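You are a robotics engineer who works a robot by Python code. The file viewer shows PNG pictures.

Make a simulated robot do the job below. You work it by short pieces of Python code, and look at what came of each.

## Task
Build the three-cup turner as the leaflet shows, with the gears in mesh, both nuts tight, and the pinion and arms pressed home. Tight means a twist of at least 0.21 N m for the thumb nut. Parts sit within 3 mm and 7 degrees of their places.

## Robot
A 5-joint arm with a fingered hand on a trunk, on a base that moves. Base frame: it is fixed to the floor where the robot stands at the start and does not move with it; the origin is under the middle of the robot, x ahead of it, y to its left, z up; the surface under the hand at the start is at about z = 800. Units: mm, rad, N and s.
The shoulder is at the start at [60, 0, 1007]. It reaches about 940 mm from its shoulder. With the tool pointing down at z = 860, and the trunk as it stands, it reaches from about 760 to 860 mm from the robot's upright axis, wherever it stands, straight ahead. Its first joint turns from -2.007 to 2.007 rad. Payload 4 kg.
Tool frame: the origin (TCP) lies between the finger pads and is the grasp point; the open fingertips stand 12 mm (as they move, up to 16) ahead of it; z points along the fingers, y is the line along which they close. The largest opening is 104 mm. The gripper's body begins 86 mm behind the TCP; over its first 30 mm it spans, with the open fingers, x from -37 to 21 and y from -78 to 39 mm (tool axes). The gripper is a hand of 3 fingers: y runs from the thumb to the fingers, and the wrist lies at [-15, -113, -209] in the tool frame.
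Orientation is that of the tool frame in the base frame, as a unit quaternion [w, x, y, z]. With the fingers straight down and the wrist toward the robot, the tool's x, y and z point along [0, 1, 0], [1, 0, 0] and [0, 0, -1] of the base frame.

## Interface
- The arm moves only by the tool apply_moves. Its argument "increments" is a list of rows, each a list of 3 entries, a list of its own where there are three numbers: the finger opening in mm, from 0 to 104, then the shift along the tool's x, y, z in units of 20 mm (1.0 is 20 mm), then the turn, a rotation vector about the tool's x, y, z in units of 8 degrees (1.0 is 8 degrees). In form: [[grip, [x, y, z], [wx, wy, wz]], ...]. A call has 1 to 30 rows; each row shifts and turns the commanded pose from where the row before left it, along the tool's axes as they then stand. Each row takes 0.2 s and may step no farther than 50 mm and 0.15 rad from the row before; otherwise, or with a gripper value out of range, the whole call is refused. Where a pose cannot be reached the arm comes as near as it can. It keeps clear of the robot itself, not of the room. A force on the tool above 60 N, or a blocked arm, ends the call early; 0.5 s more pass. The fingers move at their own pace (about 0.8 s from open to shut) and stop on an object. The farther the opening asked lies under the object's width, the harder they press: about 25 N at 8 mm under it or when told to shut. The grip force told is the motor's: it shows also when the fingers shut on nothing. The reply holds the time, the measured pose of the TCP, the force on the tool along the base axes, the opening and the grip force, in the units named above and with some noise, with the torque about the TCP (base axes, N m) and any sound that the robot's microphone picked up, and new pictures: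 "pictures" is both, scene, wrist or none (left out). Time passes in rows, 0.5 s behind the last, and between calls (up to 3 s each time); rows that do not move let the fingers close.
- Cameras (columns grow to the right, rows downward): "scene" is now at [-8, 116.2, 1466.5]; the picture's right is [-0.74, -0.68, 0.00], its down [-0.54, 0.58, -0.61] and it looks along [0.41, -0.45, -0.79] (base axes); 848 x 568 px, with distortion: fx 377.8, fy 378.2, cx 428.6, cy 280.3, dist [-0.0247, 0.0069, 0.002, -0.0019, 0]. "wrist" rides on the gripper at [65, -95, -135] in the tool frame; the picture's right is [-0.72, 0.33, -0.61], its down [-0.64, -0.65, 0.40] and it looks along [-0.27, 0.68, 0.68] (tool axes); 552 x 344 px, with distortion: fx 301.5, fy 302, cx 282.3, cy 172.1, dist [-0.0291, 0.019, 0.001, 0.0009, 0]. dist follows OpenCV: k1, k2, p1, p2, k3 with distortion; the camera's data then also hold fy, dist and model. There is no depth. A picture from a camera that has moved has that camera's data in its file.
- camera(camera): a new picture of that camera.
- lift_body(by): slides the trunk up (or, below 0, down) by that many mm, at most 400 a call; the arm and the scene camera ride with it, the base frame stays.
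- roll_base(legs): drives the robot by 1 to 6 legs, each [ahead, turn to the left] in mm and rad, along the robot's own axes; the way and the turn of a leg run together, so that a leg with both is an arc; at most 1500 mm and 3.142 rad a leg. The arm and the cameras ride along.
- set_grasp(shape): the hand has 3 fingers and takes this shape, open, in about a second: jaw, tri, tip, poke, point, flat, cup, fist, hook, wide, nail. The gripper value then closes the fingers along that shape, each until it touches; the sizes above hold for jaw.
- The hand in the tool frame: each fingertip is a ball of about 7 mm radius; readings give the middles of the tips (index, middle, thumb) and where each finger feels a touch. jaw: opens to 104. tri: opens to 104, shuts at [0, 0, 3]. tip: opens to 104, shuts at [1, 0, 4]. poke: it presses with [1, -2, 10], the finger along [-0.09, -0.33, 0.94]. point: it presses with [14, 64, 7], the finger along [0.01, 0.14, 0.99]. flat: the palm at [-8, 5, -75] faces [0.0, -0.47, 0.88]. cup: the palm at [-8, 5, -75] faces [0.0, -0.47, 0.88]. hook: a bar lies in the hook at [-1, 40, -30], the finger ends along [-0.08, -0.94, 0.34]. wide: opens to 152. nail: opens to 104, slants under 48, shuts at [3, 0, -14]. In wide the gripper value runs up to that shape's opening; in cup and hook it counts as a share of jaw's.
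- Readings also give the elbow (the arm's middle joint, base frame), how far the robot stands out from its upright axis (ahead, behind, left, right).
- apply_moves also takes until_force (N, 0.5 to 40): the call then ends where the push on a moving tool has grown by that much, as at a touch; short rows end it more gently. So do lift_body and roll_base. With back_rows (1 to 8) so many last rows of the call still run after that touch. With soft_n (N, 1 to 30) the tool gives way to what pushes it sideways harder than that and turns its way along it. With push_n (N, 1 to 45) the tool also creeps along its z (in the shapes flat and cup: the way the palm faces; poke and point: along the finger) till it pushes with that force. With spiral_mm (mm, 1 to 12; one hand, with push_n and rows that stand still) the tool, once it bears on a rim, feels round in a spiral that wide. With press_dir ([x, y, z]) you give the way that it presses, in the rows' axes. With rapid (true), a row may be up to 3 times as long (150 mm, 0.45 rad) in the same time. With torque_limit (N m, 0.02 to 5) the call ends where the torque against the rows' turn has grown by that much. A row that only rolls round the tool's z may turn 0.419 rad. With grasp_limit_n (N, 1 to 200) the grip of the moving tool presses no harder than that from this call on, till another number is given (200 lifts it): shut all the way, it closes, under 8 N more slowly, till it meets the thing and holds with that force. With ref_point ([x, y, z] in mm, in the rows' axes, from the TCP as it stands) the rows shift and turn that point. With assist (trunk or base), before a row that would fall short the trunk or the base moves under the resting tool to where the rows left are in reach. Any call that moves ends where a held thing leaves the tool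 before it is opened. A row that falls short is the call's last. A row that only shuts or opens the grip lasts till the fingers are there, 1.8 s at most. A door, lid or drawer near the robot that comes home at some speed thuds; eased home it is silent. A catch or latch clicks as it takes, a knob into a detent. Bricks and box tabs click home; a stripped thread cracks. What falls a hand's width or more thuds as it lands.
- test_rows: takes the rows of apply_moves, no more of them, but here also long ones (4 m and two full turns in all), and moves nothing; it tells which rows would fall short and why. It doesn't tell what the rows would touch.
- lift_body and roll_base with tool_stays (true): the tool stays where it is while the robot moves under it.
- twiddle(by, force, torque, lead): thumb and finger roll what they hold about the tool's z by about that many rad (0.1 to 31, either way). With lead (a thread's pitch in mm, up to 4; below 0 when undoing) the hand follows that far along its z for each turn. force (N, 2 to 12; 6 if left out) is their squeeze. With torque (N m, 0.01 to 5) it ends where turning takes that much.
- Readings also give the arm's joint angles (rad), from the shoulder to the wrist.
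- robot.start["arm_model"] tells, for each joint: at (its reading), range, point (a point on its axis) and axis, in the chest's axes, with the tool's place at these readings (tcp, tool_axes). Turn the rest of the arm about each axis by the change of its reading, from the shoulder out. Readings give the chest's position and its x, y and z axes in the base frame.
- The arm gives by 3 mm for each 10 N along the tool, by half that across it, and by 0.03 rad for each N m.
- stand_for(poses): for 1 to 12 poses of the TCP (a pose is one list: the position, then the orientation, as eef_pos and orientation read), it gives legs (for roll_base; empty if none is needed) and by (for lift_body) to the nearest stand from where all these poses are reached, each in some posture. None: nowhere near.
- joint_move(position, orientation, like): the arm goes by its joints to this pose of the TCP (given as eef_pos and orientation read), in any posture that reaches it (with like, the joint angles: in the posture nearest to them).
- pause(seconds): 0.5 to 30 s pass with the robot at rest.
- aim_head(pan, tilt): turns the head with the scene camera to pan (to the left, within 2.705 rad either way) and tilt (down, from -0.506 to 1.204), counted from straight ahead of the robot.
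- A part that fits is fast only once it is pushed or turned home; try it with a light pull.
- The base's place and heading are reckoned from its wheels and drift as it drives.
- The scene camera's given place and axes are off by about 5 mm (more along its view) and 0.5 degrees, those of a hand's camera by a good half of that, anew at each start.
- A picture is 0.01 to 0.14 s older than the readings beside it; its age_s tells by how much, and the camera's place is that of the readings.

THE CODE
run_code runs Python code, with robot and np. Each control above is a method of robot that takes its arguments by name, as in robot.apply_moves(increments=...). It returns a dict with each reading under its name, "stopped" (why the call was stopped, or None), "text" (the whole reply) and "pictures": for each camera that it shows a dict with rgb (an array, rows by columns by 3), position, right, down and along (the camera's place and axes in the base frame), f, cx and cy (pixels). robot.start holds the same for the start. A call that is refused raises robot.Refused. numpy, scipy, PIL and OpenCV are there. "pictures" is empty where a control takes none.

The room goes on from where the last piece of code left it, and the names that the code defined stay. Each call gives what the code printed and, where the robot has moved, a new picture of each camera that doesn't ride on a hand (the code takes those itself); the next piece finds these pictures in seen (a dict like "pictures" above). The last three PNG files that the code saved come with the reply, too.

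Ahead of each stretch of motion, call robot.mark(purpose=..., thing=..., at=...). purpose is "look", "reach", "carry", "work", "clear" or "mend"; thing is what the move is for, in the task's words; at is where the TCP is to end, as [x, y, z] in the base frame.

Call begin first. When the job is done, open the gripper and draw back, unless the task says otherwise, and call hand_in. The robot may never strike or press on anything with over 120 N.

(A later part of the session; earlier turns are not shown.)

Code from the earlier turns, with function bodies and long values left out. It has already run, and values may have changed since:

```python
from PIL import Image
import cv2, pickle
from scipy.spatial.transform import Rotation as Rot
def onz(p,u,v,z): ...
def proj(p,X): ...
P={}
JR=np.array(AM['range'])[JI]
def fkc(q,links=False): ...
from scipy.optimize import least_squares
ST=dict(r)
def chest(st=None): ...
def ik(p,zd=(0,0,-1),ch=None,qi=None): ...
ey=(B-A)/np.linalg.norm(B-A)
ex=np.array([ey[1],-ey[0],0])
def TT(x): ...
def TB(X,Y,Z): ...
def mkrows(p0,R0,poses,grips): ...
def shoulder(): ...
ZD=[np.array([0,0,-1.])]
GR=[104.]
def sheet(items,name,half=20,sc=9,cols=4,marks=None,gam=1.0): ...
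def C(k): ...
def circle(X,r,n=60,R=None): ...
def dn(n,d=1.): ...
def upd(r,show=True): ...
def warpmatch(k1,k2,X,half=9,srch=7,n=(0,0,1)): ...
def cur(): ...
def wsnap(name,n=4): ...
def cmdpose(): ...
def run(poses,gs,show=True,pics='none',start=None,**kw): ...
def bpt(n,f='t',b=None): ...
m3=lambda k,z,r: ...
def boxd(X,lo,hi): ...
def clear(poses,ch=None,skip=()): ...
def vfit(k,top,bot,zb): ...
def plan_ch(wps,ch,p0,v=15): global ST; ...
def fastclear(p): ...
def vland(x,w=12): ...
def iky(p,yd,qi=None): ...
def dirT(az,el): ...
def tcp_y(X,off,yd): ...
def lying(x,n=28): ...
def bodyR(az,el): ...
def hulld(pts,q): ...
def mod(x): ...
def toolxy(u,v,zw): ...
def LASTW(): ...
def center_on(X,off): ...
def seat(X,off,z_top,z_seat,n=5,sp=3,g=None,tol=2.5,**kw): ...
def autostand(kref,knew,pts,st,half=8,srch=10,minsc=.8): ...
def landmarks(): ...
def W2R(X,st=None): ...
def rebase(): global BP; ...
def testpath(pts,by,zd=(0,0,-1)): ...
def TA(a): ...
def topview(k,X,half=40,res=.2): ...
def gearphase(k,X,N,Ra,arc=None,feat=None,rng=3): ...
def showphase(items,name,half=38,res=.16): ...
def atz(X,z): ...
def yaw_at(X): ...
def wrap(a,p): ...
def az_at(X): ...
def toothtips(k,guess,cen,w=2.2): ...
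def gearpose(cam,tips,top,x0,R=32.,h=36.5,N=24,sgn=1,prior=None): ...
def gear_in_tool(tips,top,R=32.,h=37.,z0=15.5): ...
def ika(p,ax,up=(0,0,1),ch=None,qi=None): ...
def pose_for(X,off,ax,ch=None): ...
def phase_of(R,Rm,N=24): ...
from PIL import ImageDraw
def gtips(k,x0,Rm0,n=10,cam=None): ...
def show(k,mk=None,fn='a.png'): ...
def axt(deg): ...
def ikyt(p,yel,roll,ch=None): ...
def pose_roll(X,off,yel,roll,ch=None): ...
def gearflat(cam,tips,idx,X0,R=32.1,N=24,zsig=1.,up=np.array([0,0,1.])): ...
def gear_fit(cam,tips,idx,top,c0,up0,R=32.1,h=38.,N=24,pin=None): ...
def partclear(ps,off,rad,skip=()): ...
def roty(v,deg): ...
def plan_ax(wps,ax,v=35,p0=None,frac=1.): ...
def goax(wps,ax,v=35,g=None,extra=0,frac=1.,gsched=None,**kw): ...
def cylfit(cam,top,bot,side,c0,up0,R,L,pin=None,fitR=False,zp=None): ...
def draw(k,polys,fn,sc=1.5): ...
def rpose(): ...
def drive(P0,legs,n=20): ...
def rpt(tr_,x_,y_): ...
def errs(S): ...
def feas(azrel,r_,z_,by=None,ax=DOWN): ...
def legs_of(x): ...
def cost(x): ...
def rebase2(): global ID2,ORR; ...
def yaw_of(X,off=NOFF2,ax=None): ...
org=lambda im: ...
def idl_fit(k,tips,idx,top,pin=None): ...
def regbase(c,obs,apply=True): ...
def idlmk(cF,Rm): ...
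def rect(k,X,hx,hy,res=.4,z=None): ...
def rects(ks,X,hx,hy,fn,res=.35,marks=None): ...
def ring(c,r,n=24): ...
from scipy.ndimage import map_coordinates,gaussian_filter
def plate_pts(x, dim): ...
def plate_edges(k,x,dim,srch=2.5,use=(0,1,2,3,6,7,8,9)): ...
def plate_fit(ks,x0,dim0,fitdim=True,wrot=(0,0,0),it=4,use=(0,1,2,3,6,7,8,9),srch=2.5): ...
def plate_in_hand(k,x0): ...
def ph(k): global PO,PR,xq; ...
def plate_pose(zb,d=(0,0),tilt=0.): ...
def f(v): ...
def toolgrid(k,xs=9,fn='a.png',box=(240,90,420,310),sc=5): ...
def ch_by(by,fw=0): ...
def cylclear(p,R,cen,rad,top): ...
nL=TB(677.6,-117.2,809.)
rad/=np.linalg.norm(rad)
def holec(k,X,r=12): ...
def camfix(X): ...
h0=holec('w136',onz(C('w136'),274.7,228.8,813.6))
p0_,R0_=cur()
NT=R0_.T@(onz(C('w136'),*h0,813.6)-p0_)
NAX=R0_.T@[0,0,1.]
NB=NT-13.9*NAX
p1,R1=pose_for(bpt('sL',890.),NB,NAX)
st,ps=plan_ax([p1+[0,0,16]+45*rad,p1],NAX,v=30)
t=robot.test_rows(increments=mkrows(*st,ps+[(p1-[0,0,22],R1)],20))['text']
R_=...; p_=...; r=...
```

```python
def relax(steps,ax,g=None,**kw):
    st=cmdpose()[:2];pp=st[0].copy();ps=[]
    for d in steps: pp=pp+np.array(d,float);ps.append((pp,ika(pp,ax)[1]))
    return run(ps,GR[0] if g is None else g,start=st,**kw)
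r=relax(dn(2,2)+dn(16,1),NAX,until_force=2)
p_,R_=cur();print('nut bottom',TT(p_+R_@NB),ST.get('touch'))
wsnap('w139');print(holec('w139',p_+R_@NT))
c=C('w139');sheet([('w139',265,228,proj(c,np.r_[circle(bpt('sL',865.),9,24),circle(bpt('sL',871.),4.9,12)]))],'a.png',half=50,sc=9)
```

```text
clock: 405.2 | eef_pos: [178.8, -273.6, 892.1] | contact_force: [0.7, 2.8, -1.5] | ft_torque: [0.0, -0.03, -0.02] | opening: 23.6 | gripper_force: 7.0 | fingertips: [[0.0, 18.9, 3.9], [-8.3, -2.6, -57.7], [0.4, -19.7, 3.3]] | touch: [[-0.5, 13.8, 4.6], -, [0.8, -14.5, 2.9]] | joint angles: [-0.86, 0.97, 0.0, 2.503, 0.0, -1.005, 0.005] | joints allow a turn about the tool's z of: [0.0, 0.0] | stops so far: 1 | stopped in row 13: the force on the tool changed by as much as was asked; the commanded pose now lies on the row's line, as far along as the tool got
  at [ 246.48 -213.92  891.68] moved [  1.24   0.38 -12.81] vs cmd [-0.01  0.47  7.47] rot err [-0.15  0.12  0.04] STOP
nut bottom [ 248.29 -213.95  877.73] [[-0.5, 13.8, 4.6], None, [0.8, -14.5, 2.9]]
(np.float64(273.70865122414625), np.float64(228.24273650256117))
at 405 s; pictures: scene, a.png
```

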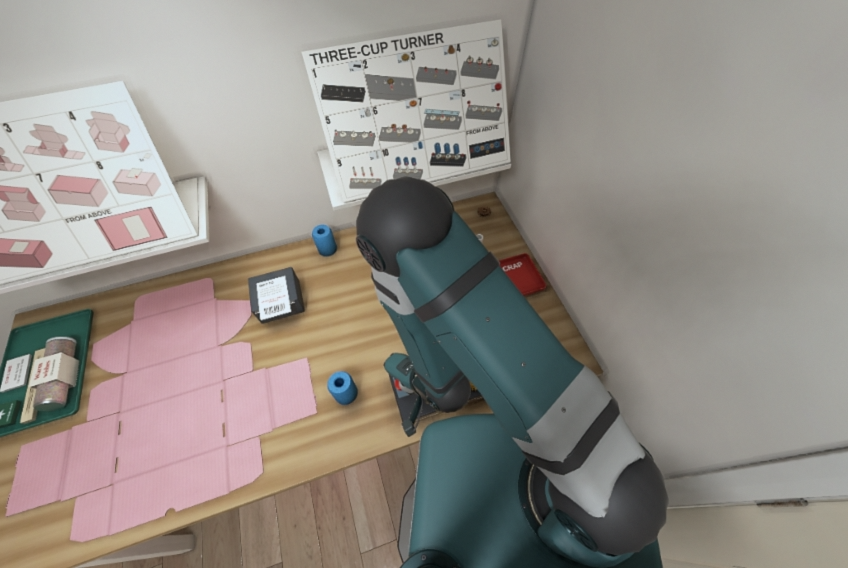

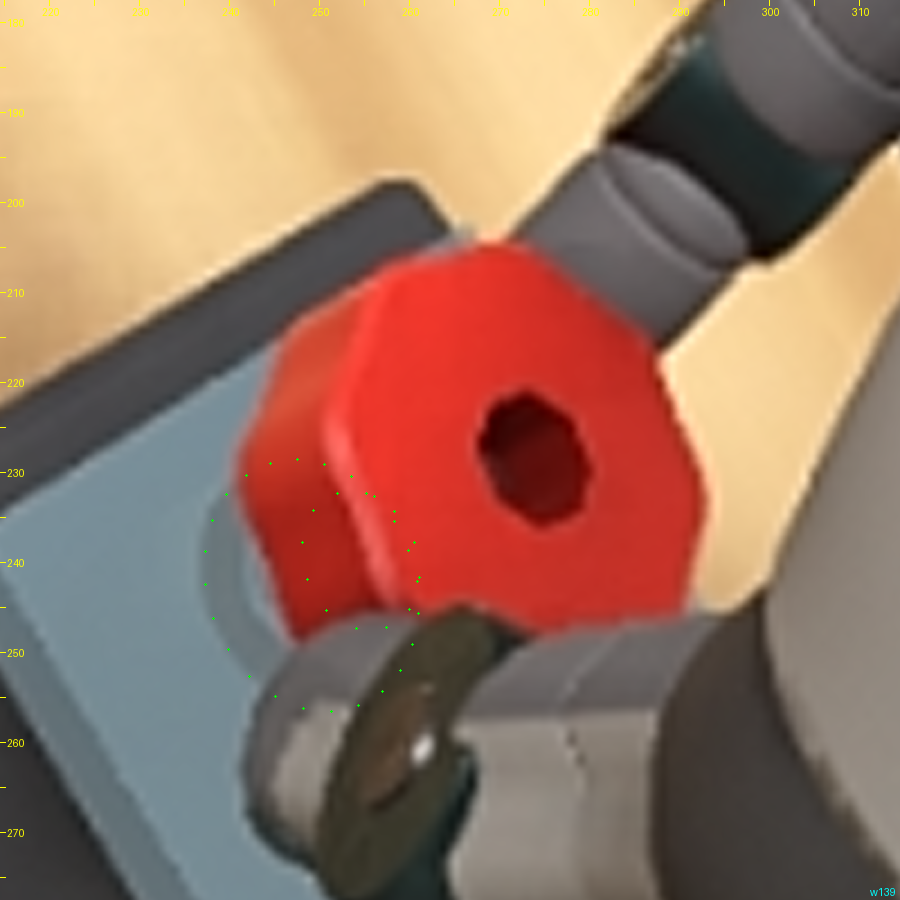

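```python
robot.mark(purpose='work',thing='thumb nut',at=[float(x) for x in cur()[0]-[0,0,6]])
r=relax([TB(0,.6,0)],NAX,grasp_limit_n=13)
def nutz(k,nm):
    c=C(k);X0=bpt(nm,890.);h=holec(k,cur()[0]+cur()[1]@NT)
    o=least_squares(lambda z:proj(c,bpt(nm,float(z[0])))[0]-h,[890.]);print(k,'hole px',np.round(h,1),'nut top z',o.x.round(2),'res',o.fun.round(1),'tcp z',cur()[0][2].round(2));return o.x[0]
wsnap('w140');nutz('w140','sL')
r=robot.twiddle(by=6.3,lead=1.25,force=6);upd(r);print(r['text'][:1500])
wsnap('w141');nutz('w141','sL');sheet([('w140',265,228),('w141',265,228)],'b.png',half=50,sc=7)
```

```text
clock: 405.8 | eef_pos: [179.0, -273.1, 892.0] | contact_force: [0.6, 0.6, -1.9] | ft_torque: [0.0, 0.02, -0.02] | opening: 23.6 | gripper_force: 12.0 | fingertips: [[-0.4, 18.0, 4.3], [-8.0, -2.5, -57.9], [0.4, -19.7, 3.3]] | touch: [[-0.6, 13.1, 3.8], -, [-0.3, -13.9, 3.0]] | joint angles: [-0.86, 0.97, 0.0, 2.501, 0.0, -1.004, 0.007] | joints allow a turn about the tool's z of: [0.0, 0.0] | stops so far: 1
  at [ 246.95 -213.4   891.62] moved [ 0.47  0.53 -0.06] vs cmd [ 0.46  0.   -0.18] rot err [-0.13  0.14  0.19] 
w140 hole px [274.1 229.1] nut top z [891.97] res [0.9 1.8] tcp z 891.62
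clock: 426.3 | eef_pos: [177.1, -272.9, 890.6] | contact_force: [-0.1, -1.4, 0.3] | ft_torque: [0.0, -0.02, 0.01] | opening: 28.6 | gripper_force: 0.2 | fingertips: [[7.5, 20.4, 3.1], [-8.1, -2.5, -52.0], [-7.0, -22.2, 3.5]] | joint angles: [-0.86, 0.974, 0.0, 2.499, 0.0, -1.007, 0.007] | stops so far: 1 | fingers rolled: 6.283 | strokes: 10
clock: 426.3
eef_pos: [177.1, -272.9, 890.6]
orientation: [0.008, 0.653, 0.758, 0.012]
contact_force: [-0.1, -1.4, 0.3]
ft_torque: [0.0, -0.02, 0.01]
opening: 28.6
gripper_force: 0.2
shape: tip
fingertips: [[7.5, 20.4, 3.1], [-8.1, -2.5, -52.0], [-7.0, -22.2, 3.5]]
joint angles: [-0.86, 0.974, 0.0, 2.499, 0.0, -1.007, 0.007]
elbow: [141.2, -295.7, 1441.2]
trunk travel left (down, up): [-797.0, 193.0]
robot x, y, heading: [-203.5, -304.8, -0.706]
stands out: [333.0, 286.0, 326.0, 326.0]
chest position: [-201.5, -300.9, 1284.3]
chest axes: [[0.7605, -0.6494, 0.0], [0.6494, 0.7605, -0.0002], [0.0001, 0.0001, 1.0]]
head pan, tilt: [0.099, 0.998]
stops so far: 1
fingers rolled: 6.283
strokes: 10
w141 hole px [273.5 228.5] nut top z [890.65] res [0.9 1.8] tcp z 891.05
at 426 s; pictures: scene, b.png
```

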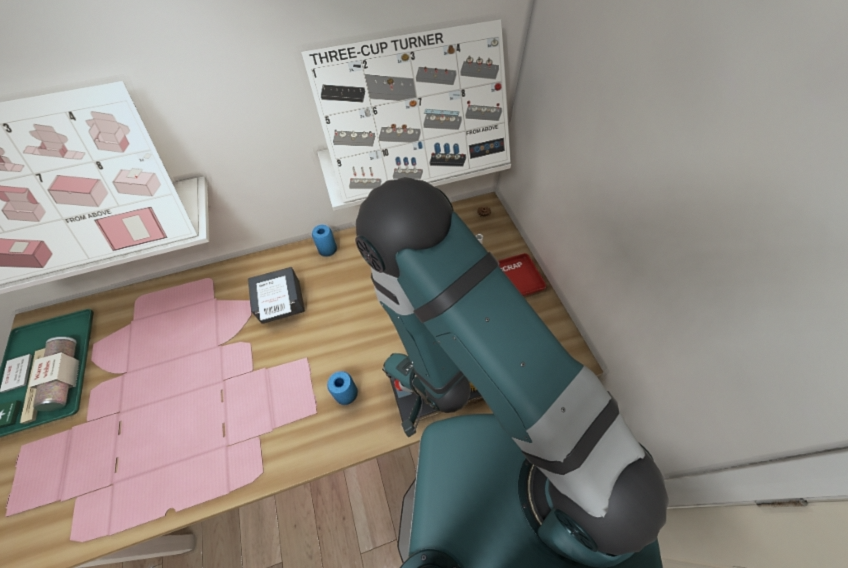

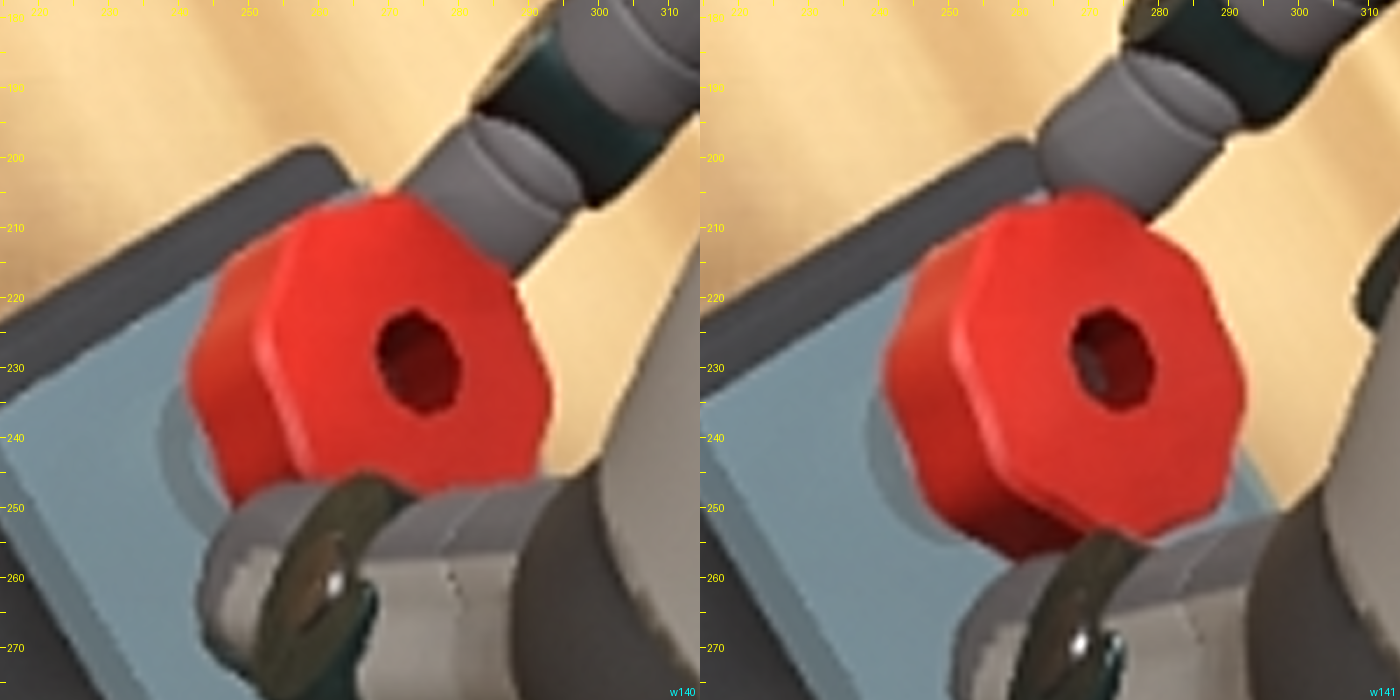

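```python
r=robot.twiddle(by=18.5,lead=1.2,force=6,torque=0.1);upd(r);print({k:v for k,v in r.items() if k not in ('pictures','text') and k not in ('elbow','chest axes','chest position','joint angles')})
wsnap('w142');nutz('w142','sL');sheet([('w141',265,228),('w142',265,228)],'a.png',half=50,sc=7)
```

```text
clock: 474.1 | eef_pos: [178.5, -273.0, 884.2] | contact_force: [-1.4, 0.1, 4.2] | mean force: [-0.42, -0.66, 4.08] | ft_torque: [0.0, 0.07, -0.05] | opening: 23.7 | gripper_force: 8.8 | fingertips: [[-0.1, 17.7, 3.8], [-9.1, -3.3, -57.9], [0.4, -21.0, 3.7]] | touch: [[1.0, 14.4, 3.8], -, [1.5, -17.0, 5.2]] | joint angles: [-0.862, 0.993, 0.0, 2.484, 0.0, -1.004, 0.007] | stops so far: 1 | fingers rolled: 13.998 | strokes: 20 | stopped: the wrist has no room to roll
{'stopped': 'the wrist has no room to roll', 'clock': 474.1, 'eef_pos': [178.5, -273.0, 884.2], 'orientation': [0.006, 0.652, 0.758, 0.011], 'contact_force': [-1.4, 0.1, 4.2], 'mean force': [-0.42, -0.66, 4.08], 'ft_torque': [0.0, 0.07, -0.05], 'opening': 23.7, 'gripper_force': 8.8, 'shape': 'tip', 'fingertips': [[-0.1, 17.7, 3.8], [-9.1, -3.3, -57.9], [0.4, -21.0, 3.7]], 'touch': [[1.0, 14.4, 3.8], None, [1.5, -17.0, 5.2]], 'trunk travel left (down, up)': [-797.0, 193.0], 'robot x, y, heading': [-203.4, -304.8, -0.706], 'stands out': [335.0, 286.0, 326.0, 326.0], 'head pan, tilt': [0.099, 0.998], 'stops so far': 1, 'fingers rolled': 13.998, 'strokes': 20}
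w142 hole px [276.7 228.2] nut top z [886.28] res [0.7 1.5] tcp z 883.93
at 474 s; pictures: scene, a.png
```

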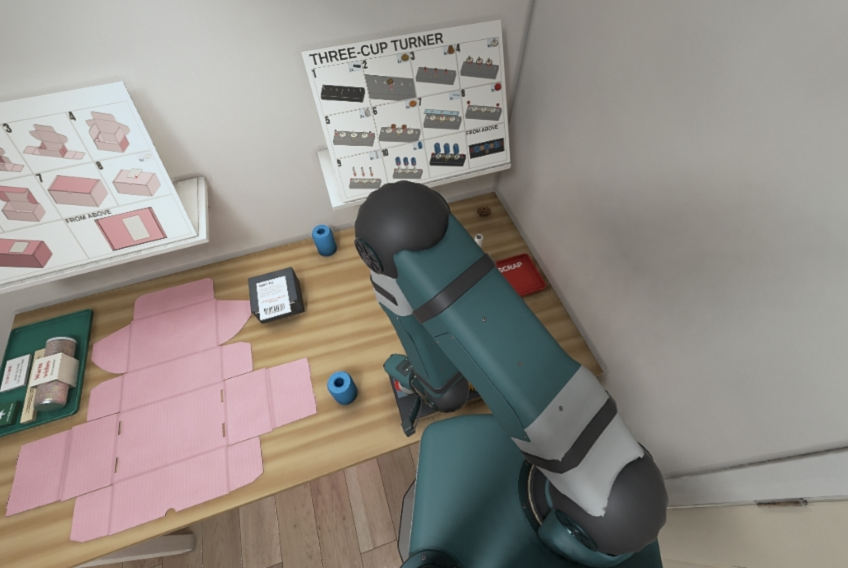

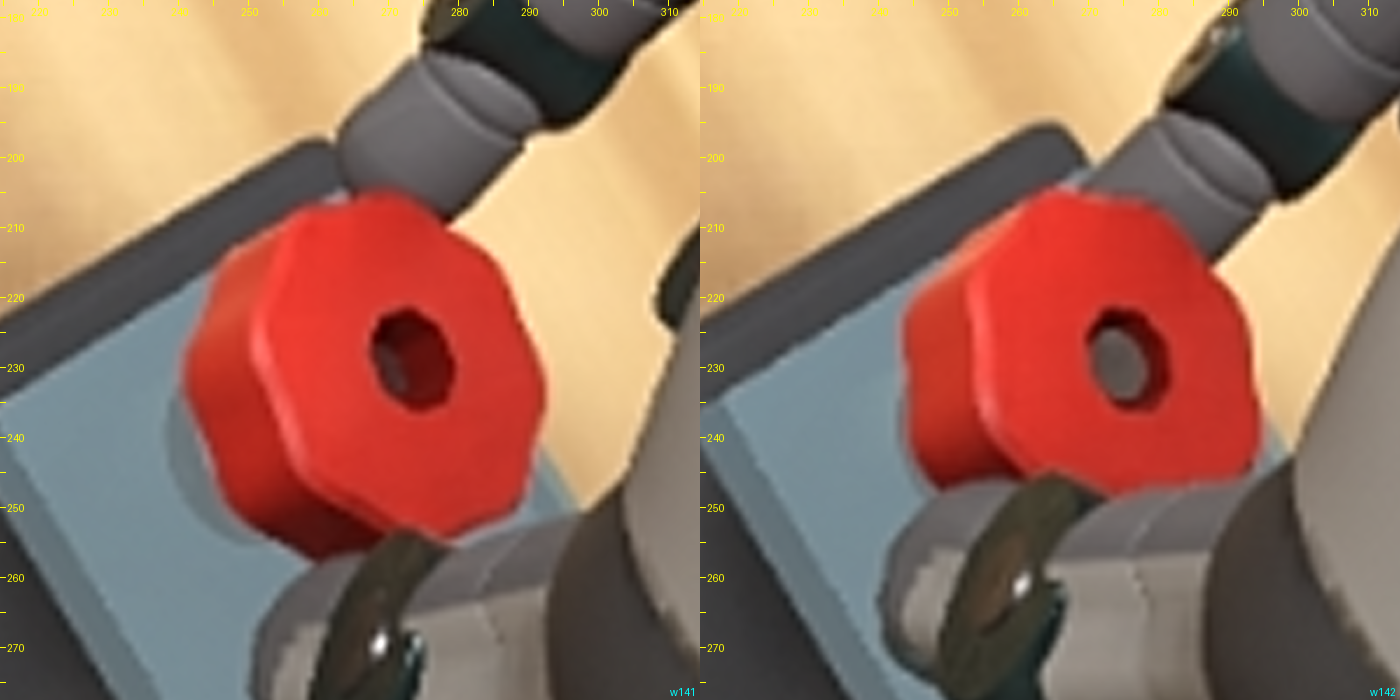

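```python
print(r['text'][-400:])
feat=[bpt('sL',871.)+TB(-25,14.2,0),bpt('aL',896.),bpt('aL',877.)+TB(-9,0,0),onz(C('w138'),251,203,845.3),onz(C('w138'),104,290,845.3),onz(C('w138'),206,56,886.)]
for k in ['w139','w140','w141','w142']:
    ob=[]
    for X in feat:
        u,v,sc=warpmatch('w138',k,X,half=6,srch=4);ob.append((X,u,v,sc))
    ob=[o for o in ob if o[3]>.85];c=C(k)
    def cam_(d):
        c2=dict(c);c2['position']=c['position']+d[:3];M=Rot.from_rotvec(d[3:]/1000).as_matrix()
        for n in('right','down','along'): c2[n]=M@np.array(c[n])
        return c2
    o=least_squares(lambda d:np.r_[np.ravel([(proj(cam_(d),X)[0]-[u,v])/.15 for X,u,v,s in ob]),d[:3]/1.,d[3:]/3],np.zeros(6),loss='soft_l1')
    h=holec(k,onz(c,275,228.5,888.));o2=least_squares(lambda z:proj(cam_(o.x),bpt('sL',float(z[0]))+TB(-.5,.2,0))[0]-h,[890.])
    print(k,len(ob),o.x.round(2),'nut top',o2.x.round(2),o2.fun.round(1))
show('w142',None,'b.png')
```

```text
145.8, -292.0, 1438.4]
trunk travel left (down, up): [-797.0, 193.0]
robot x, y, heading: [-203.4, -304.8, -0.706]
stands out: [335.0, 286.0, 326.0, 326.0]
chest position: [-201.4, -301.4, 1282.9]
chest axes: [[0.7604, -0.6494, 0.0001], [0.6494, 0.7604, 0.0], [0.0, 0.0001, 1.0]]
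head pan, tilt: [0.099, 0.998]
stops so far: 1
fingers rolled: 13.998
strokes: 20
stopped: the wrist has no room to roll
w139 5 [-0.43  0.44 -0.31  0.78 -1.13 -1.27] nut top [891.41] [1. 2.]
w140 5 [-0.38  0.08 -0.63  1.9  -0.1   0.76] nut top [891.33] [1. 2.]
w141 4 [-0.32 -0.08 -0.69  1.96  0.85  3.28] nut top [889.84] [1.1 2.2]
w142 5 [-0.05  0.53  0.37 -0.22 -1.08 -0.96] nut top [887.22] [0.9 2. ]
at 474 s; pictures: b.png
```

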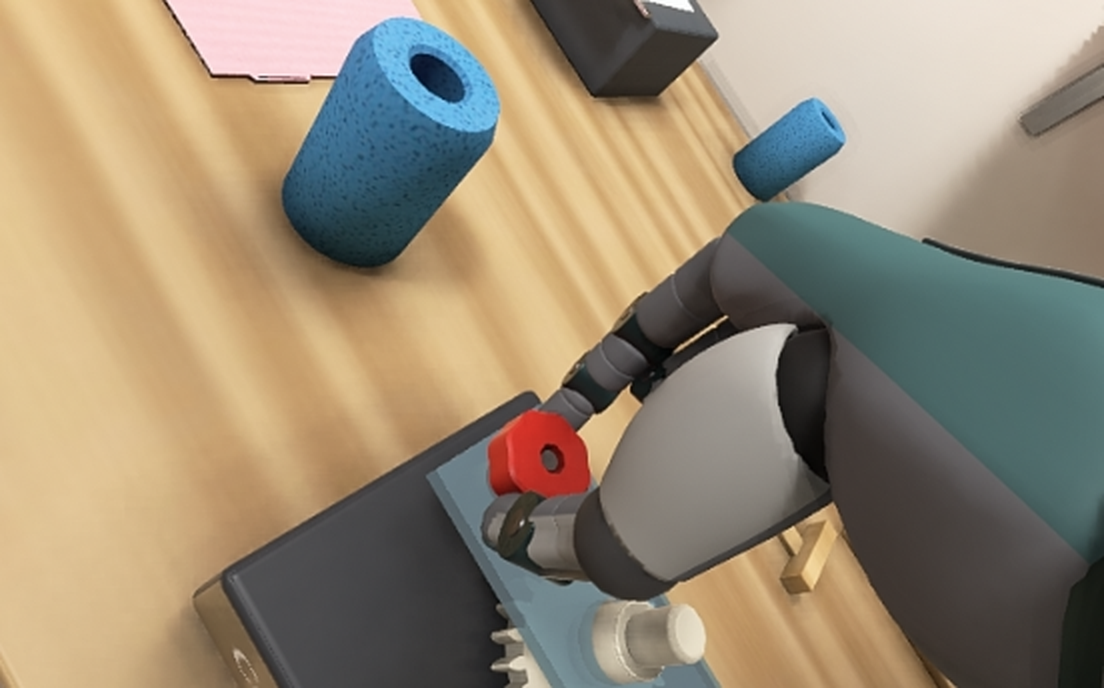

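```python
st=cmdpose()[:2];print(TT(st[0]))
p_=atz(cur()[0],886.8)+TB(.5,0,0);R_=ika(p_,NAX)[1]
r=run([st,(p_,R_)],[29,29],start=st,grasp_limit_n=200)
wsnap('w143');nutz('w143','sL')
r=robot.twiddle(by=12,lead=1.25,force=12,torque=0.25);upd(r)
wsnap('w144');nutz('w144','sL');sheet([('w143',265,228),('w144',265,228)],'a.png',half=50,sc=7)
```

```text
[ 246.42 -213.28  884.46]
clock: 475.3 | eef_pos: [179.9, -273.0, 885.7] | contact_force: [-0.8, -0.6, -0.1] | ft_torque: [0.04, 0.0, 0.01] | opening: 28.3 | gripper_force: 0.1 | fingertips: [[1.2, 19.7, 4.4], [-9.1, -3.3, -57.9], [1.0, -23.5, 2.7]] | joint angles: [-0.86, 0.986, 0.0, 2.487, 0.0, -1.002, 0.005] | joints allow a turn about the tool's z of: [0.0, 0.0] | stops so far: 1
  at [ 247.87 -214.02  885.83] moved [ 1.22 -0.62  1.89] vs cmd [ 0.72 -0.62 -0.97] rot err [-0.03  0.11  0.24] 
w143 hole px [273.8 230.2] nut top z [886.61] res [0.2 0.4] tcp z 885.83
clock: 487.3 | eef_pos: [179.4, -272.9, 883.9] | contact_force: [-0.3, -0.2, 3.6] | mean force: [-0.02, -1.06, 3.76] | ft_torque: [0.0, 0.09, -0.03] | opening: 26.7 | gripper_force: 12.5 | fingertips: [[-0.8, 17.6, 4.5], [-8.2, -1.9, -58.1], [0.1, -21.2, 2.1]] | touch: [[0.0, 13.9, 3.1], -, [0.6, -18.7, 4.7]] | joint angles: [-0.86, 0.993, 0.0, 2.482, 0.0, -1.0, 0.007] | stops so far: 1 | fingers rolled: 0.855 | strokes: 2 | stopped: the wrist has no room to roll
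w144 hole px [276.6 227.5] nut top z [887.39] res [0.5 1. ] tcp z 883.68
at 487 s; pictures: scene, a.png
```

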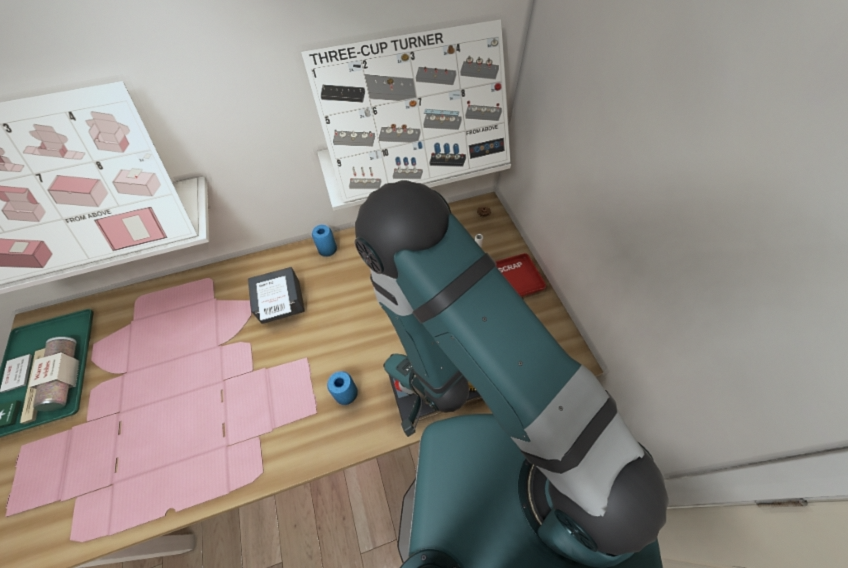

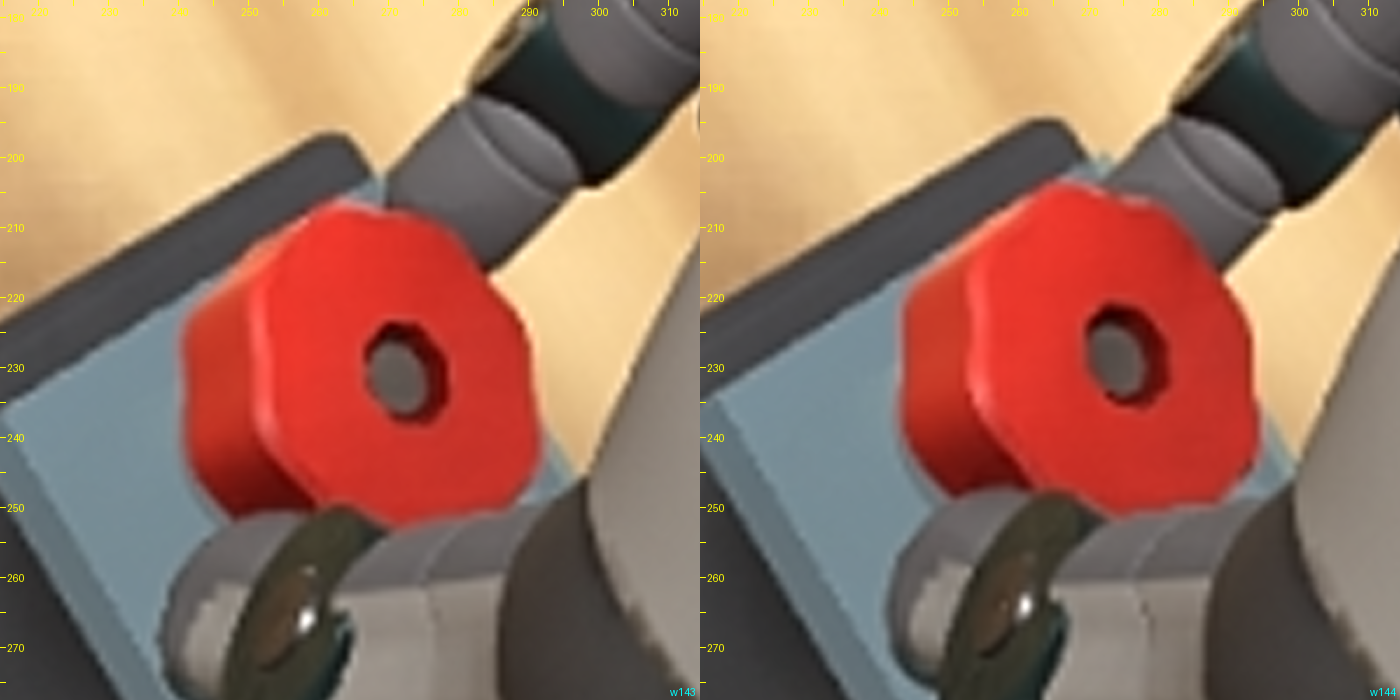

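```python
rr=[robot.camera(camera='wrist') for i in range(3)]
print(rr[0].keys());print([(q.get('ft_torque'),q.get('clock'),q.get('gripper_force')) for q in rr])
def nutprof(k,z=886.6,X0=None):
    c=C(k);h=holec(k,onz(c,275,228.5,z) if X0 is None else X0);cen=onz(c,*h,z);th=np.radians(np.arange(0,360,2));rs=np.arange(11,18,.1);im=P[k]['f32'];out=[]
    for t in th:
        uv=proj(c,cen+rs[:,None]*(np.cos(t)*ex+np.sin(t)*ey));pr=np.array([map_coordinates(im[...,ch],[uv[:,1],uv[:,0]],order=1) for ch in range(3)]).T
        g=np.linalg.norm(pr[6:]-pr[:-6],axis=1);w=np.clip(g-.7*g.max(),0,None);out.append((w*rs[3:-3]).sum()/w.sum())
    return np.degrees(th),np.array(out)
import matplotlib;matplotlib.use('Agg');import matplotlib.pyplot as plt
plt.figure(figsize=(14,6))
for k,z in [('w134',813.6),('w142',886.6),('w143',886.6),('w144',886.6)]:
    t,pr=nutprof(k,z,atz(nL,813.6) if k=='w134' else None);plt.plot(t,pr+(-2 if k=='w134' else 0),label=k)
plt.legend();plt.grid();plt.savefig('b.png')
```

```text
dict_keys(['stopped', 'text', 'taken', 'pictures'])
[(None, None, None), (None, None, None), (None, None, None)]
Traceback (most recent call last):
  File "code245", line 9, in <module>
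    import matplotlib;matplotlib.use('Agg');import matplotlib.pyplot as plt
    ^^^^^^^^^^^^^^^^^
ModuleNotFoundError: No module named 'matplotlib'
at 487 s; pictures: none, as the robot has not moved
```

```python
def nutrect(k,z,X0=None,half=20,res=.1):
    c=C(k);h=holec(k,onz(c,275,228.5,z) if X0 is None else X0);cen=onz(c,*h,z);g=np.arange(-half,half,res);U,V=np.meshgrid(g,g)
    X=cen-V.ravel()[:,None]*ex-U.ravel()[:,None]*ey;uv=proj(c,X).astype(np.float32)
    return cv2.remap(P[k]['f32'].astype(np.float32),uv[:,0].reshape(U.shape),uv[:,1].reshape(U.shape),cv2.INTER_CUBIC)
def nutsheet(ks,fn):
    ims=[]
    for k,z,X0 in ks:
        im=Image.fromarray(np.clip(nutrect(k,z,X0),0,255).astype(np.uint8));d=ImageDraw.Draw(im);d.text((5,5),k,fill='yellow')
        for a in range(0,360,10):
            u,v=200-np.sin(np.radians(a))*np.array([160,175 if a%30 else 195]),200-np.cos(np.radians(a))*np.array([160,175 if a%30 else 195]);d.line([u[0],v[0],u[1],v[1]],fill=(0,255,0))
        ims.append(im)
    o=Image.new('RGB',(400*len(ims),400));[o.paste(im,(400*i,0)) for i,im in enumerate(ims)];o.save(fn)
nutsheet([('w134',813.6,atz(nL,813.6)),('w142',886.6,None),('w143',886.6,None),('w144',886.6,None)],'b.png')
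def nutrot(k1,k2,z=886.6,X1=None,X2=None,rng=25,sect=(-130,120)):
    t,a=nutprof(k1,z,X1);_,b=nutprof(k2,z,X2);m=((t-sect[0])%360)<(sect[1]-sect[0]);best=[]
    for d in np.arange(-rng,rng+.1,.5):
        e=np.interp(t+d,t,b,period=360)-a;A=np.c_[np.ones(180),np.cos(np.radians(t)),np.sin(np.radians(t))][m];e=e[m];e=e-A@np.linalg.lstsq(A,np.clip(e,-1,1),rcond=None)[0];best.append((np.minimum(abs(e),.5).mean(),d))
    best.sort();return best[0][1],round(best[0][0],3),round(best[-1][0],3)
print(nutrot('w142','w143'),nutrot('w143','w144'),nutrot('w142','w144'))
```

```text
(np.float64(0.0), np.float64(0.258), np.float64(0.427)) (np.float64(-1.0), np.float64(0.261), np.float64(0.421)) (np.float64(-1.0), np.float64(0.26), np.float64(0.429))
at 487 s; pictures: b.png
```

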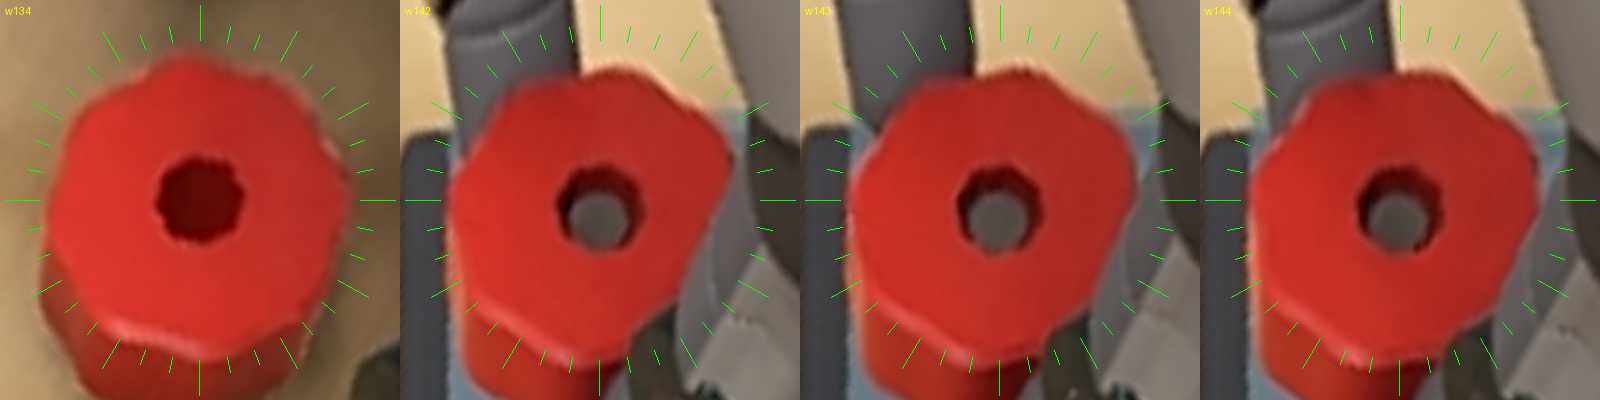

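```python
PIN=np.array([0.,-.6,3.5])
XN=cur()[0]+cur()[1]@PIN;print(TT(XN),TT(bpt('sL',883.)),TT(camfix(bpt('sL',886.))))
XN=TB(246.0,-213.6,883.)
def yawof(R): y=TT(R[:,1]);return np.degrees(np.arctan2(y[1],y[0]))
def ikyt2(p,yel,roll,ch=None):
    c,Rc=ch or chest();pc=Rc.T@(np.array(p,float)-c);qi=ik(p,ch=ch)[0]
    def f(q):
        a,R=fkc(np.r_[q,roll]);return np.r_[a-pc,300*(R[2,1]-np.sin(np.radians(yel)))]
    o=least_squares(f,np.clip(qi[:4],JR[:4,0]+1e-3,JR[:4,1]-1e-3),bounds=(JR[:4,0],JR[:4,1]));q=np.r_[o.x,roll];return q,Rc@fkc(q)[1],np.linalg.norm(o.fun)
def prl(X,roll,yel=1.,off=PIN,ch=None):
    p=np.array(X,float)
    for i in range(4): q,R,e=ikyt2(p,yel,roll,ch);p=np.array(X)-R@np.array(off,float)
    return p,R,q,e
for roll in np.arange(-.6,.81,.2):
    p,R,q,e=prl(XN,roll);print(round(roll,1),'e',round(e,1),'lean',np.degrees(np.arcsin(R[2,0])).round(1),'yaw',yawof(R).round(1),q.round(2),clear([(p,R)],skip=('sL','base')),robot.test_rows(increments=mkrows(*cmdpose()[:2],[(p,R)],20))['text'][:60])
```

```text
[ 247.15 -214.48  880.17] [ 247.83 -214.3   883.  ] [ 246.19 -214.05  887.87]
-0.6 e 0.0 lean -22.9 yaw 55.6 [-0.93  1.04  2.51 -1.16 -0.6 ] {'gL': (22, 8, [245.0, -212.0, 886.0]), 'gLh': (22, 1, [245.0, -212.0, 886.0]), 'gLd': (19, 1, [245.0, -212.0, 886.0]), 'plate': (4, 1, [245.0, -212.0, 886.0])} would fall short: row 1 (row 1: the arm would meet the robot
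-0.4 e 0.0 lean -14.6 yaw 45.6 [-0.91  0.99  2.5  -1.05 -0.4 ] {'gL': (26, 8, [246.0, -213.0, 886.0]), 'gLh': (25, 1, [246.0, -213.0, 886.0]), 'gLd': (20, 1, [246.0, -213.0, 886.0]), 'plate': (4, 1, [246.0, -213.0, 886.0])} would fall short: row 1 (row 1: the arm would meet the robot
-0.2 e 0.0 lean -7.1 yaw 35.2 [-0.89  0.98  2.49 -1.   -0.2 ] {'gL': (30, 8, [246.0, -213.0, 886.0]), 'gLh': (29, 1, [246.0, -213.0, 886.0]), 'gLd': (22, 1, [246.0, -213.0, 886.0]), 'plate': (3, 0, [246.0, -213.0, 886.0])} would fall short: row 1 (row 1: the arm would meet the robot
0.0 e 0.0 lean 0.0 yaw 24.8 [-0.86  0.98  2.49 -0.99  0.  ] {'gL': (35, 8, [246.0, -213.0, 887.0]), 'gLh': (33, 1, [246.0, -213.0, 887.0]), 'gLd': (24, 1, [246.0, -213.0, 887.0]), 'plate': (3, 0, [246.0, -213.0, 887.0])} every row is in reach
fingertips at the last pose, as now be
0.2 e 0.0 lean 7.1 yaw 14.4 [-0.84  1.    2.5  -1.02  0.2 ] {'gL': (39, 8, [247.0, -214.0, 886.0]), 'gLh': (38, 1, [247.0, -214.0, 886.0]), 'gLd': (27, 1, [247.0, -214.0, 886.0]), 'plate': (3, 0, [247.0, -214.0, 886.0])} every row is in reach
fingertips at the last pose, as now be
0.4 e 0.0 lean 14.6 yaw 4.3 [-0.82  1.03  2.51 -1.1   0.4 ] {'gL': (32, 7, [247.0, -214.0, 886.0]), 'gLh': (40, 7, [247.0, -214.0, 886.0]), 'gLd': (30, 1, [247.0, -214.0, 886.0]), 'plate': (3, 0, [247.0, -214.0, 886.0])} every row is in reach
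fingertips at the last pose, as now be
0.6 e 0.0 lean 22.9 yaw -5.2 [-0.81  1.1   2.51 -1.23  0.6 ] {'gL': (24, 7, [246.0, -215.0, 886.0]), 'gLh': (33, 7, [246.0, -215.0, 886.0]), 'gLd': (29, 0, [246.0, -215.0, 886.0]), 'plate': (3, 0, [246.0, -215.0, 886.0])} would fall short: row 1 (row 1: the arm would meet the robot
0.8 e 0.0 lean 32.5 yaw -14.0 [-0.8   1.2   2.51 -1.41  0.8 ] {'gL': (17, 7, [246.0, -216.0, 886.0]), 'gLh': (26, 7, [246.0, -216.0, 886.0]), 'gLd': (27, 0, [246.0, -216.0, 886.0]), 'plate': (3, 1, [246.0, -216.0, 886.0])} would fall short: row 1 (row 1: the arm would meet the robot
at 487 s; pictures: scene
```

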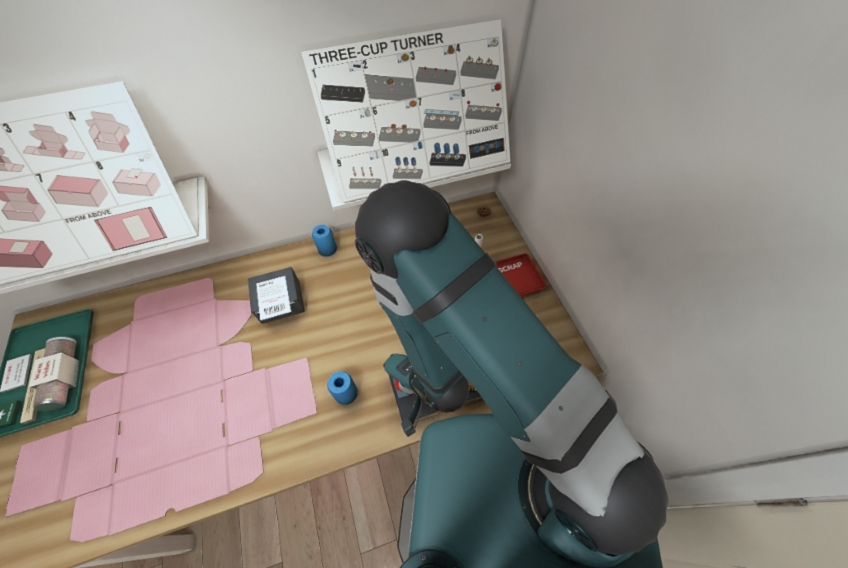

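```python
XN=TB(246.7,-214.2,883.)
st=cmdpose()[:2];p0_,R0_,q,e=prl(XN,0.);print(TT(st[0]),TT(p0_))
r=run([st,(p0_,R0_),(p0_,R0_),(p0_,R0_),(p0_,R0_)],[32,32,10,10,10],start=st,grasp_limit_n=200)
wsnap('w145');nutsheet([('w144',886.6,None),('w145',886.6,None)],'a.png')
```

```text
[ 247.07 -213.77  883.75] [ 247.19 -213.98  886.51]
clock: 489.2 | eef_pos: [180.6, -274.5, 885.8] | contact_force: [2.7, -3.3, -0.2] | mean force: [1.13, -1.26, 0.07] | ft_torque: [0.05, 0.03, -0.02] | opening: 24.0 | gripper_force: 24.6 | fingertips: [[-0.5, 16.7, 2.6], [-8.1, -3.9, -51.3], [-0.5, -20.1, 1.4]] | touch: [[0.8, 12.0, 3.0], -, [0.9, -17.5, 2.1]] | joint angles: [-0.859, 0.986, 0.0, 2.484, 0.0, -0.993, -0.002] | joints allow a turn about the tool's z of: [0.0, 0.0] | stops so far: 1
  at [ 248.6  -214.58  884.9 ] moved [ 0.96 -0.3   1.22] vs cmd [ 1.41 -0.6  -1.61] rot err [-0.09 -0.09  0.04]
at 489 s; pictures: scene, a.png
```

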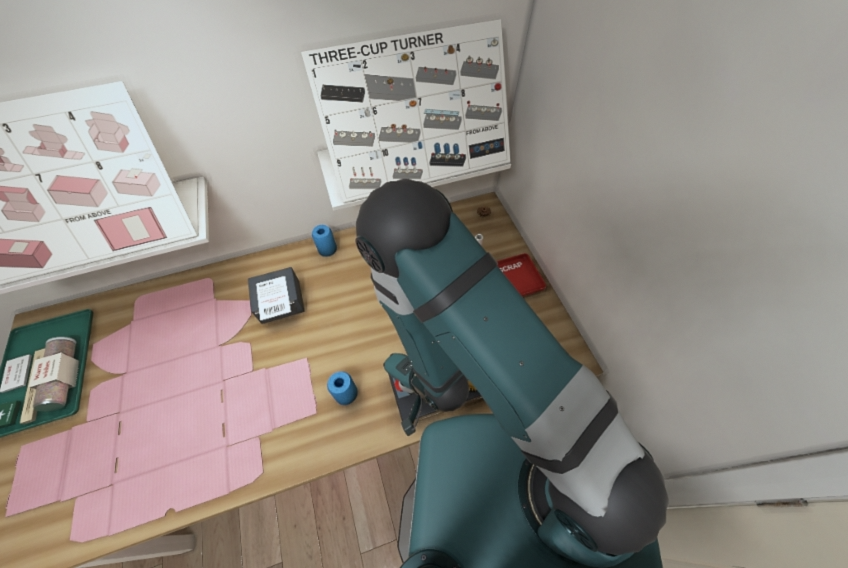

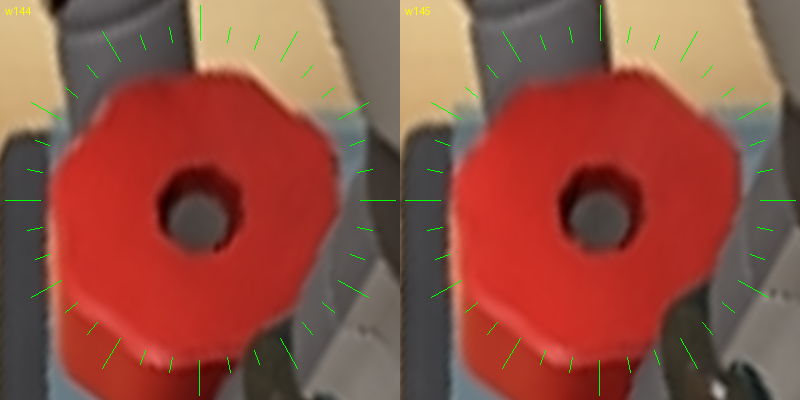

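```python
p_,R_=cur();XN=p_+R_@[0,-2.7,2.2];PIN=np.array([.8,-3.2,2.2]);XN[2]+=.6
def turn(r0,r1,n,tl,yel=1.,**kw):
    st=cmdpose()[:2];ps=[prl(XN,ro,yel,PIN)[:2] for ro in np.linspace(r0,r1,n+1)[1:]]
    t=robot.test_rows(increments=mkrows(*st,ps,GR[0]))['text']
    if not t.startswith('every'): print(t[:200]);return
    r=run(ps,GR[0],start=st,torque_limit=tl,**kw);print('  yaw',yawof(cur()[1]).round(1),'torque',TT(np.array(ST['ft_torque'])).round(3),'force',TT(np.array(ST['contact_force'])).round(1));return r
r=turn(0,.2,8,.25)
wsnap('w146');nutsheet([('w145',886.6,None),('w146',886.6,None)],'b.png');print(nutrot('w145','w146'))
```

```text
clock: 491.4 | eef_pos: [180.6, -276.6, 885.0] | contact_force: [-1.6, -4.4, 1.7] | ft_torque: [-0.04, 0.02, 0.17] | opening: 19.9 | gripper_force: 25.1 | fingertips: [[1.8, 13.7, 3.9], [-8.4, -2.1, -59.9], [-1.9, -20.4, 1.9]] | touch: [[1.9, 11.3, 3.4], -, [-0.5, -16.6, 2.4]] | joint angles: [-0.833, 1.004, 0.0, 2.487, 0.0, -1.021, 0.195] | joints allow a turn about the tool's z of: [0.0, 0.0] | stops so far: 1
  at [ 249.36 -216.74  884.29] moved [ 0.76 -2.16 -0.61] vs cmd [-0.15 -0.78 -1.1 ] rot err [ 0.05 -0.07 -0.13] 
  yaw 14.1 torque [-0.04  0.01  0.17] force [-0.3 -4.7  1.7]
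(np.float64(-6.0), np.float64(0.329), np.float64(0.422))
at 491 s; pictures: scene, b.png
```

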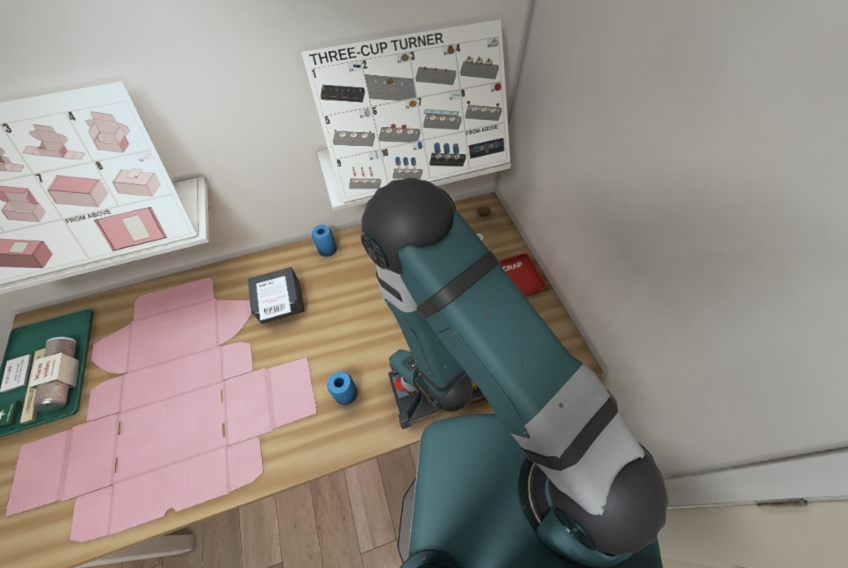

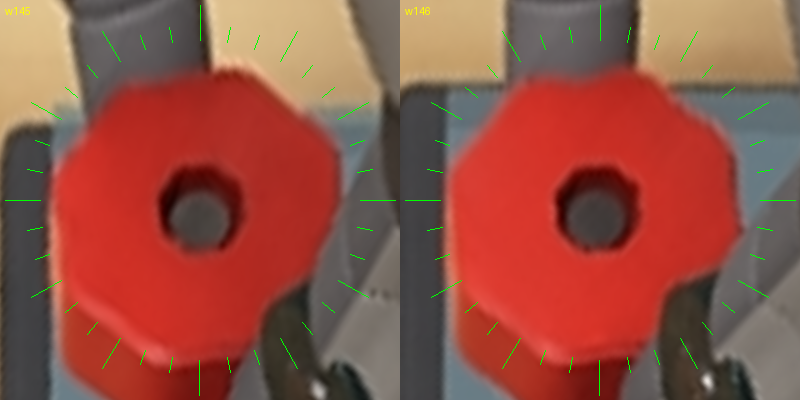

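```python
def turn(r0,r1,n,tl,dpin=(0,0,0),yel=1.,**kw):
    global PIN
    st=cmdpose()[:2];ps=[prl(XN,r0+(r1-r0)*w,yel,PIN+w*np.array(dpin))[:2] for w in np.linspace(0,1,n+1)[1:]]
    t=robot.test_rows(increments=mkrows(*st,ps,GR[0]))['text']
    if not t.startswith('every'): print(t[:200]);return
    r=run(ps,GR[0],start=st,torque_limit=tl,**kw);PIN=PIN+dpin
    R_=cur()[1];print('  yaw',yawof(R_).round(1),'torque',TT(np.array(ST['ft_torque'])).round(3),'force',TT(np.array(ST['contact_force'])).round(1),'tool',(R_.T@ST['contact_force']).round(1));return r
r=turn(.2,.42,9,.14,dpin=(2.2,0,0))
wsnap('w147');nutsheet([('w145',886.6,None),('w146',886.6,None),('w147',886.6,None)],'a.png');print(nutrot('w146','w147'))
show('w147',[bpt('aL',896.)]+feat,'c.png')
```

```text
clock: 494.6 | eef_pos: [179.5, -276.1, 883.9] | contact_force: [0.9, -2.1, 0.0] | ft_torque: [-0.04, -0.02, 0.33] | opening: 20.6 | gripper_force: 25.2 | fingertips: [[1.2, 14.8, 3.0], [-8.4, -2.1, -59.9], [1.7, -20.9, 3.7]] | touch: [[0.9, 11.4, 2.9], -, [1.7, -16.7, 2.7]] | joint angles: [-0.815, 1.047, 0.0, 2.499, 0.0, -1.114, 0.415] | joints allow a turn about the tool's z of: [0.0, 0.0] | stops so far: 1
  at [ 248.8  -216.8   884.07] moved [-0.56 -0.06 -0.22] vs cmd [-0.71  2.22 -0.56] rot err [ 0.05 -0.13 -0.62] 
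  yaw 3.1 torque [-0.03 -0.03  0.33] force [ 1.4 -1.8  0. ] tool [-1.8  1.3 -0.5]
(np.float64(-1.5), np.float64(0.285), np.float64(0.442))
at 495 s; pictures: scene, a.png, c.png
```

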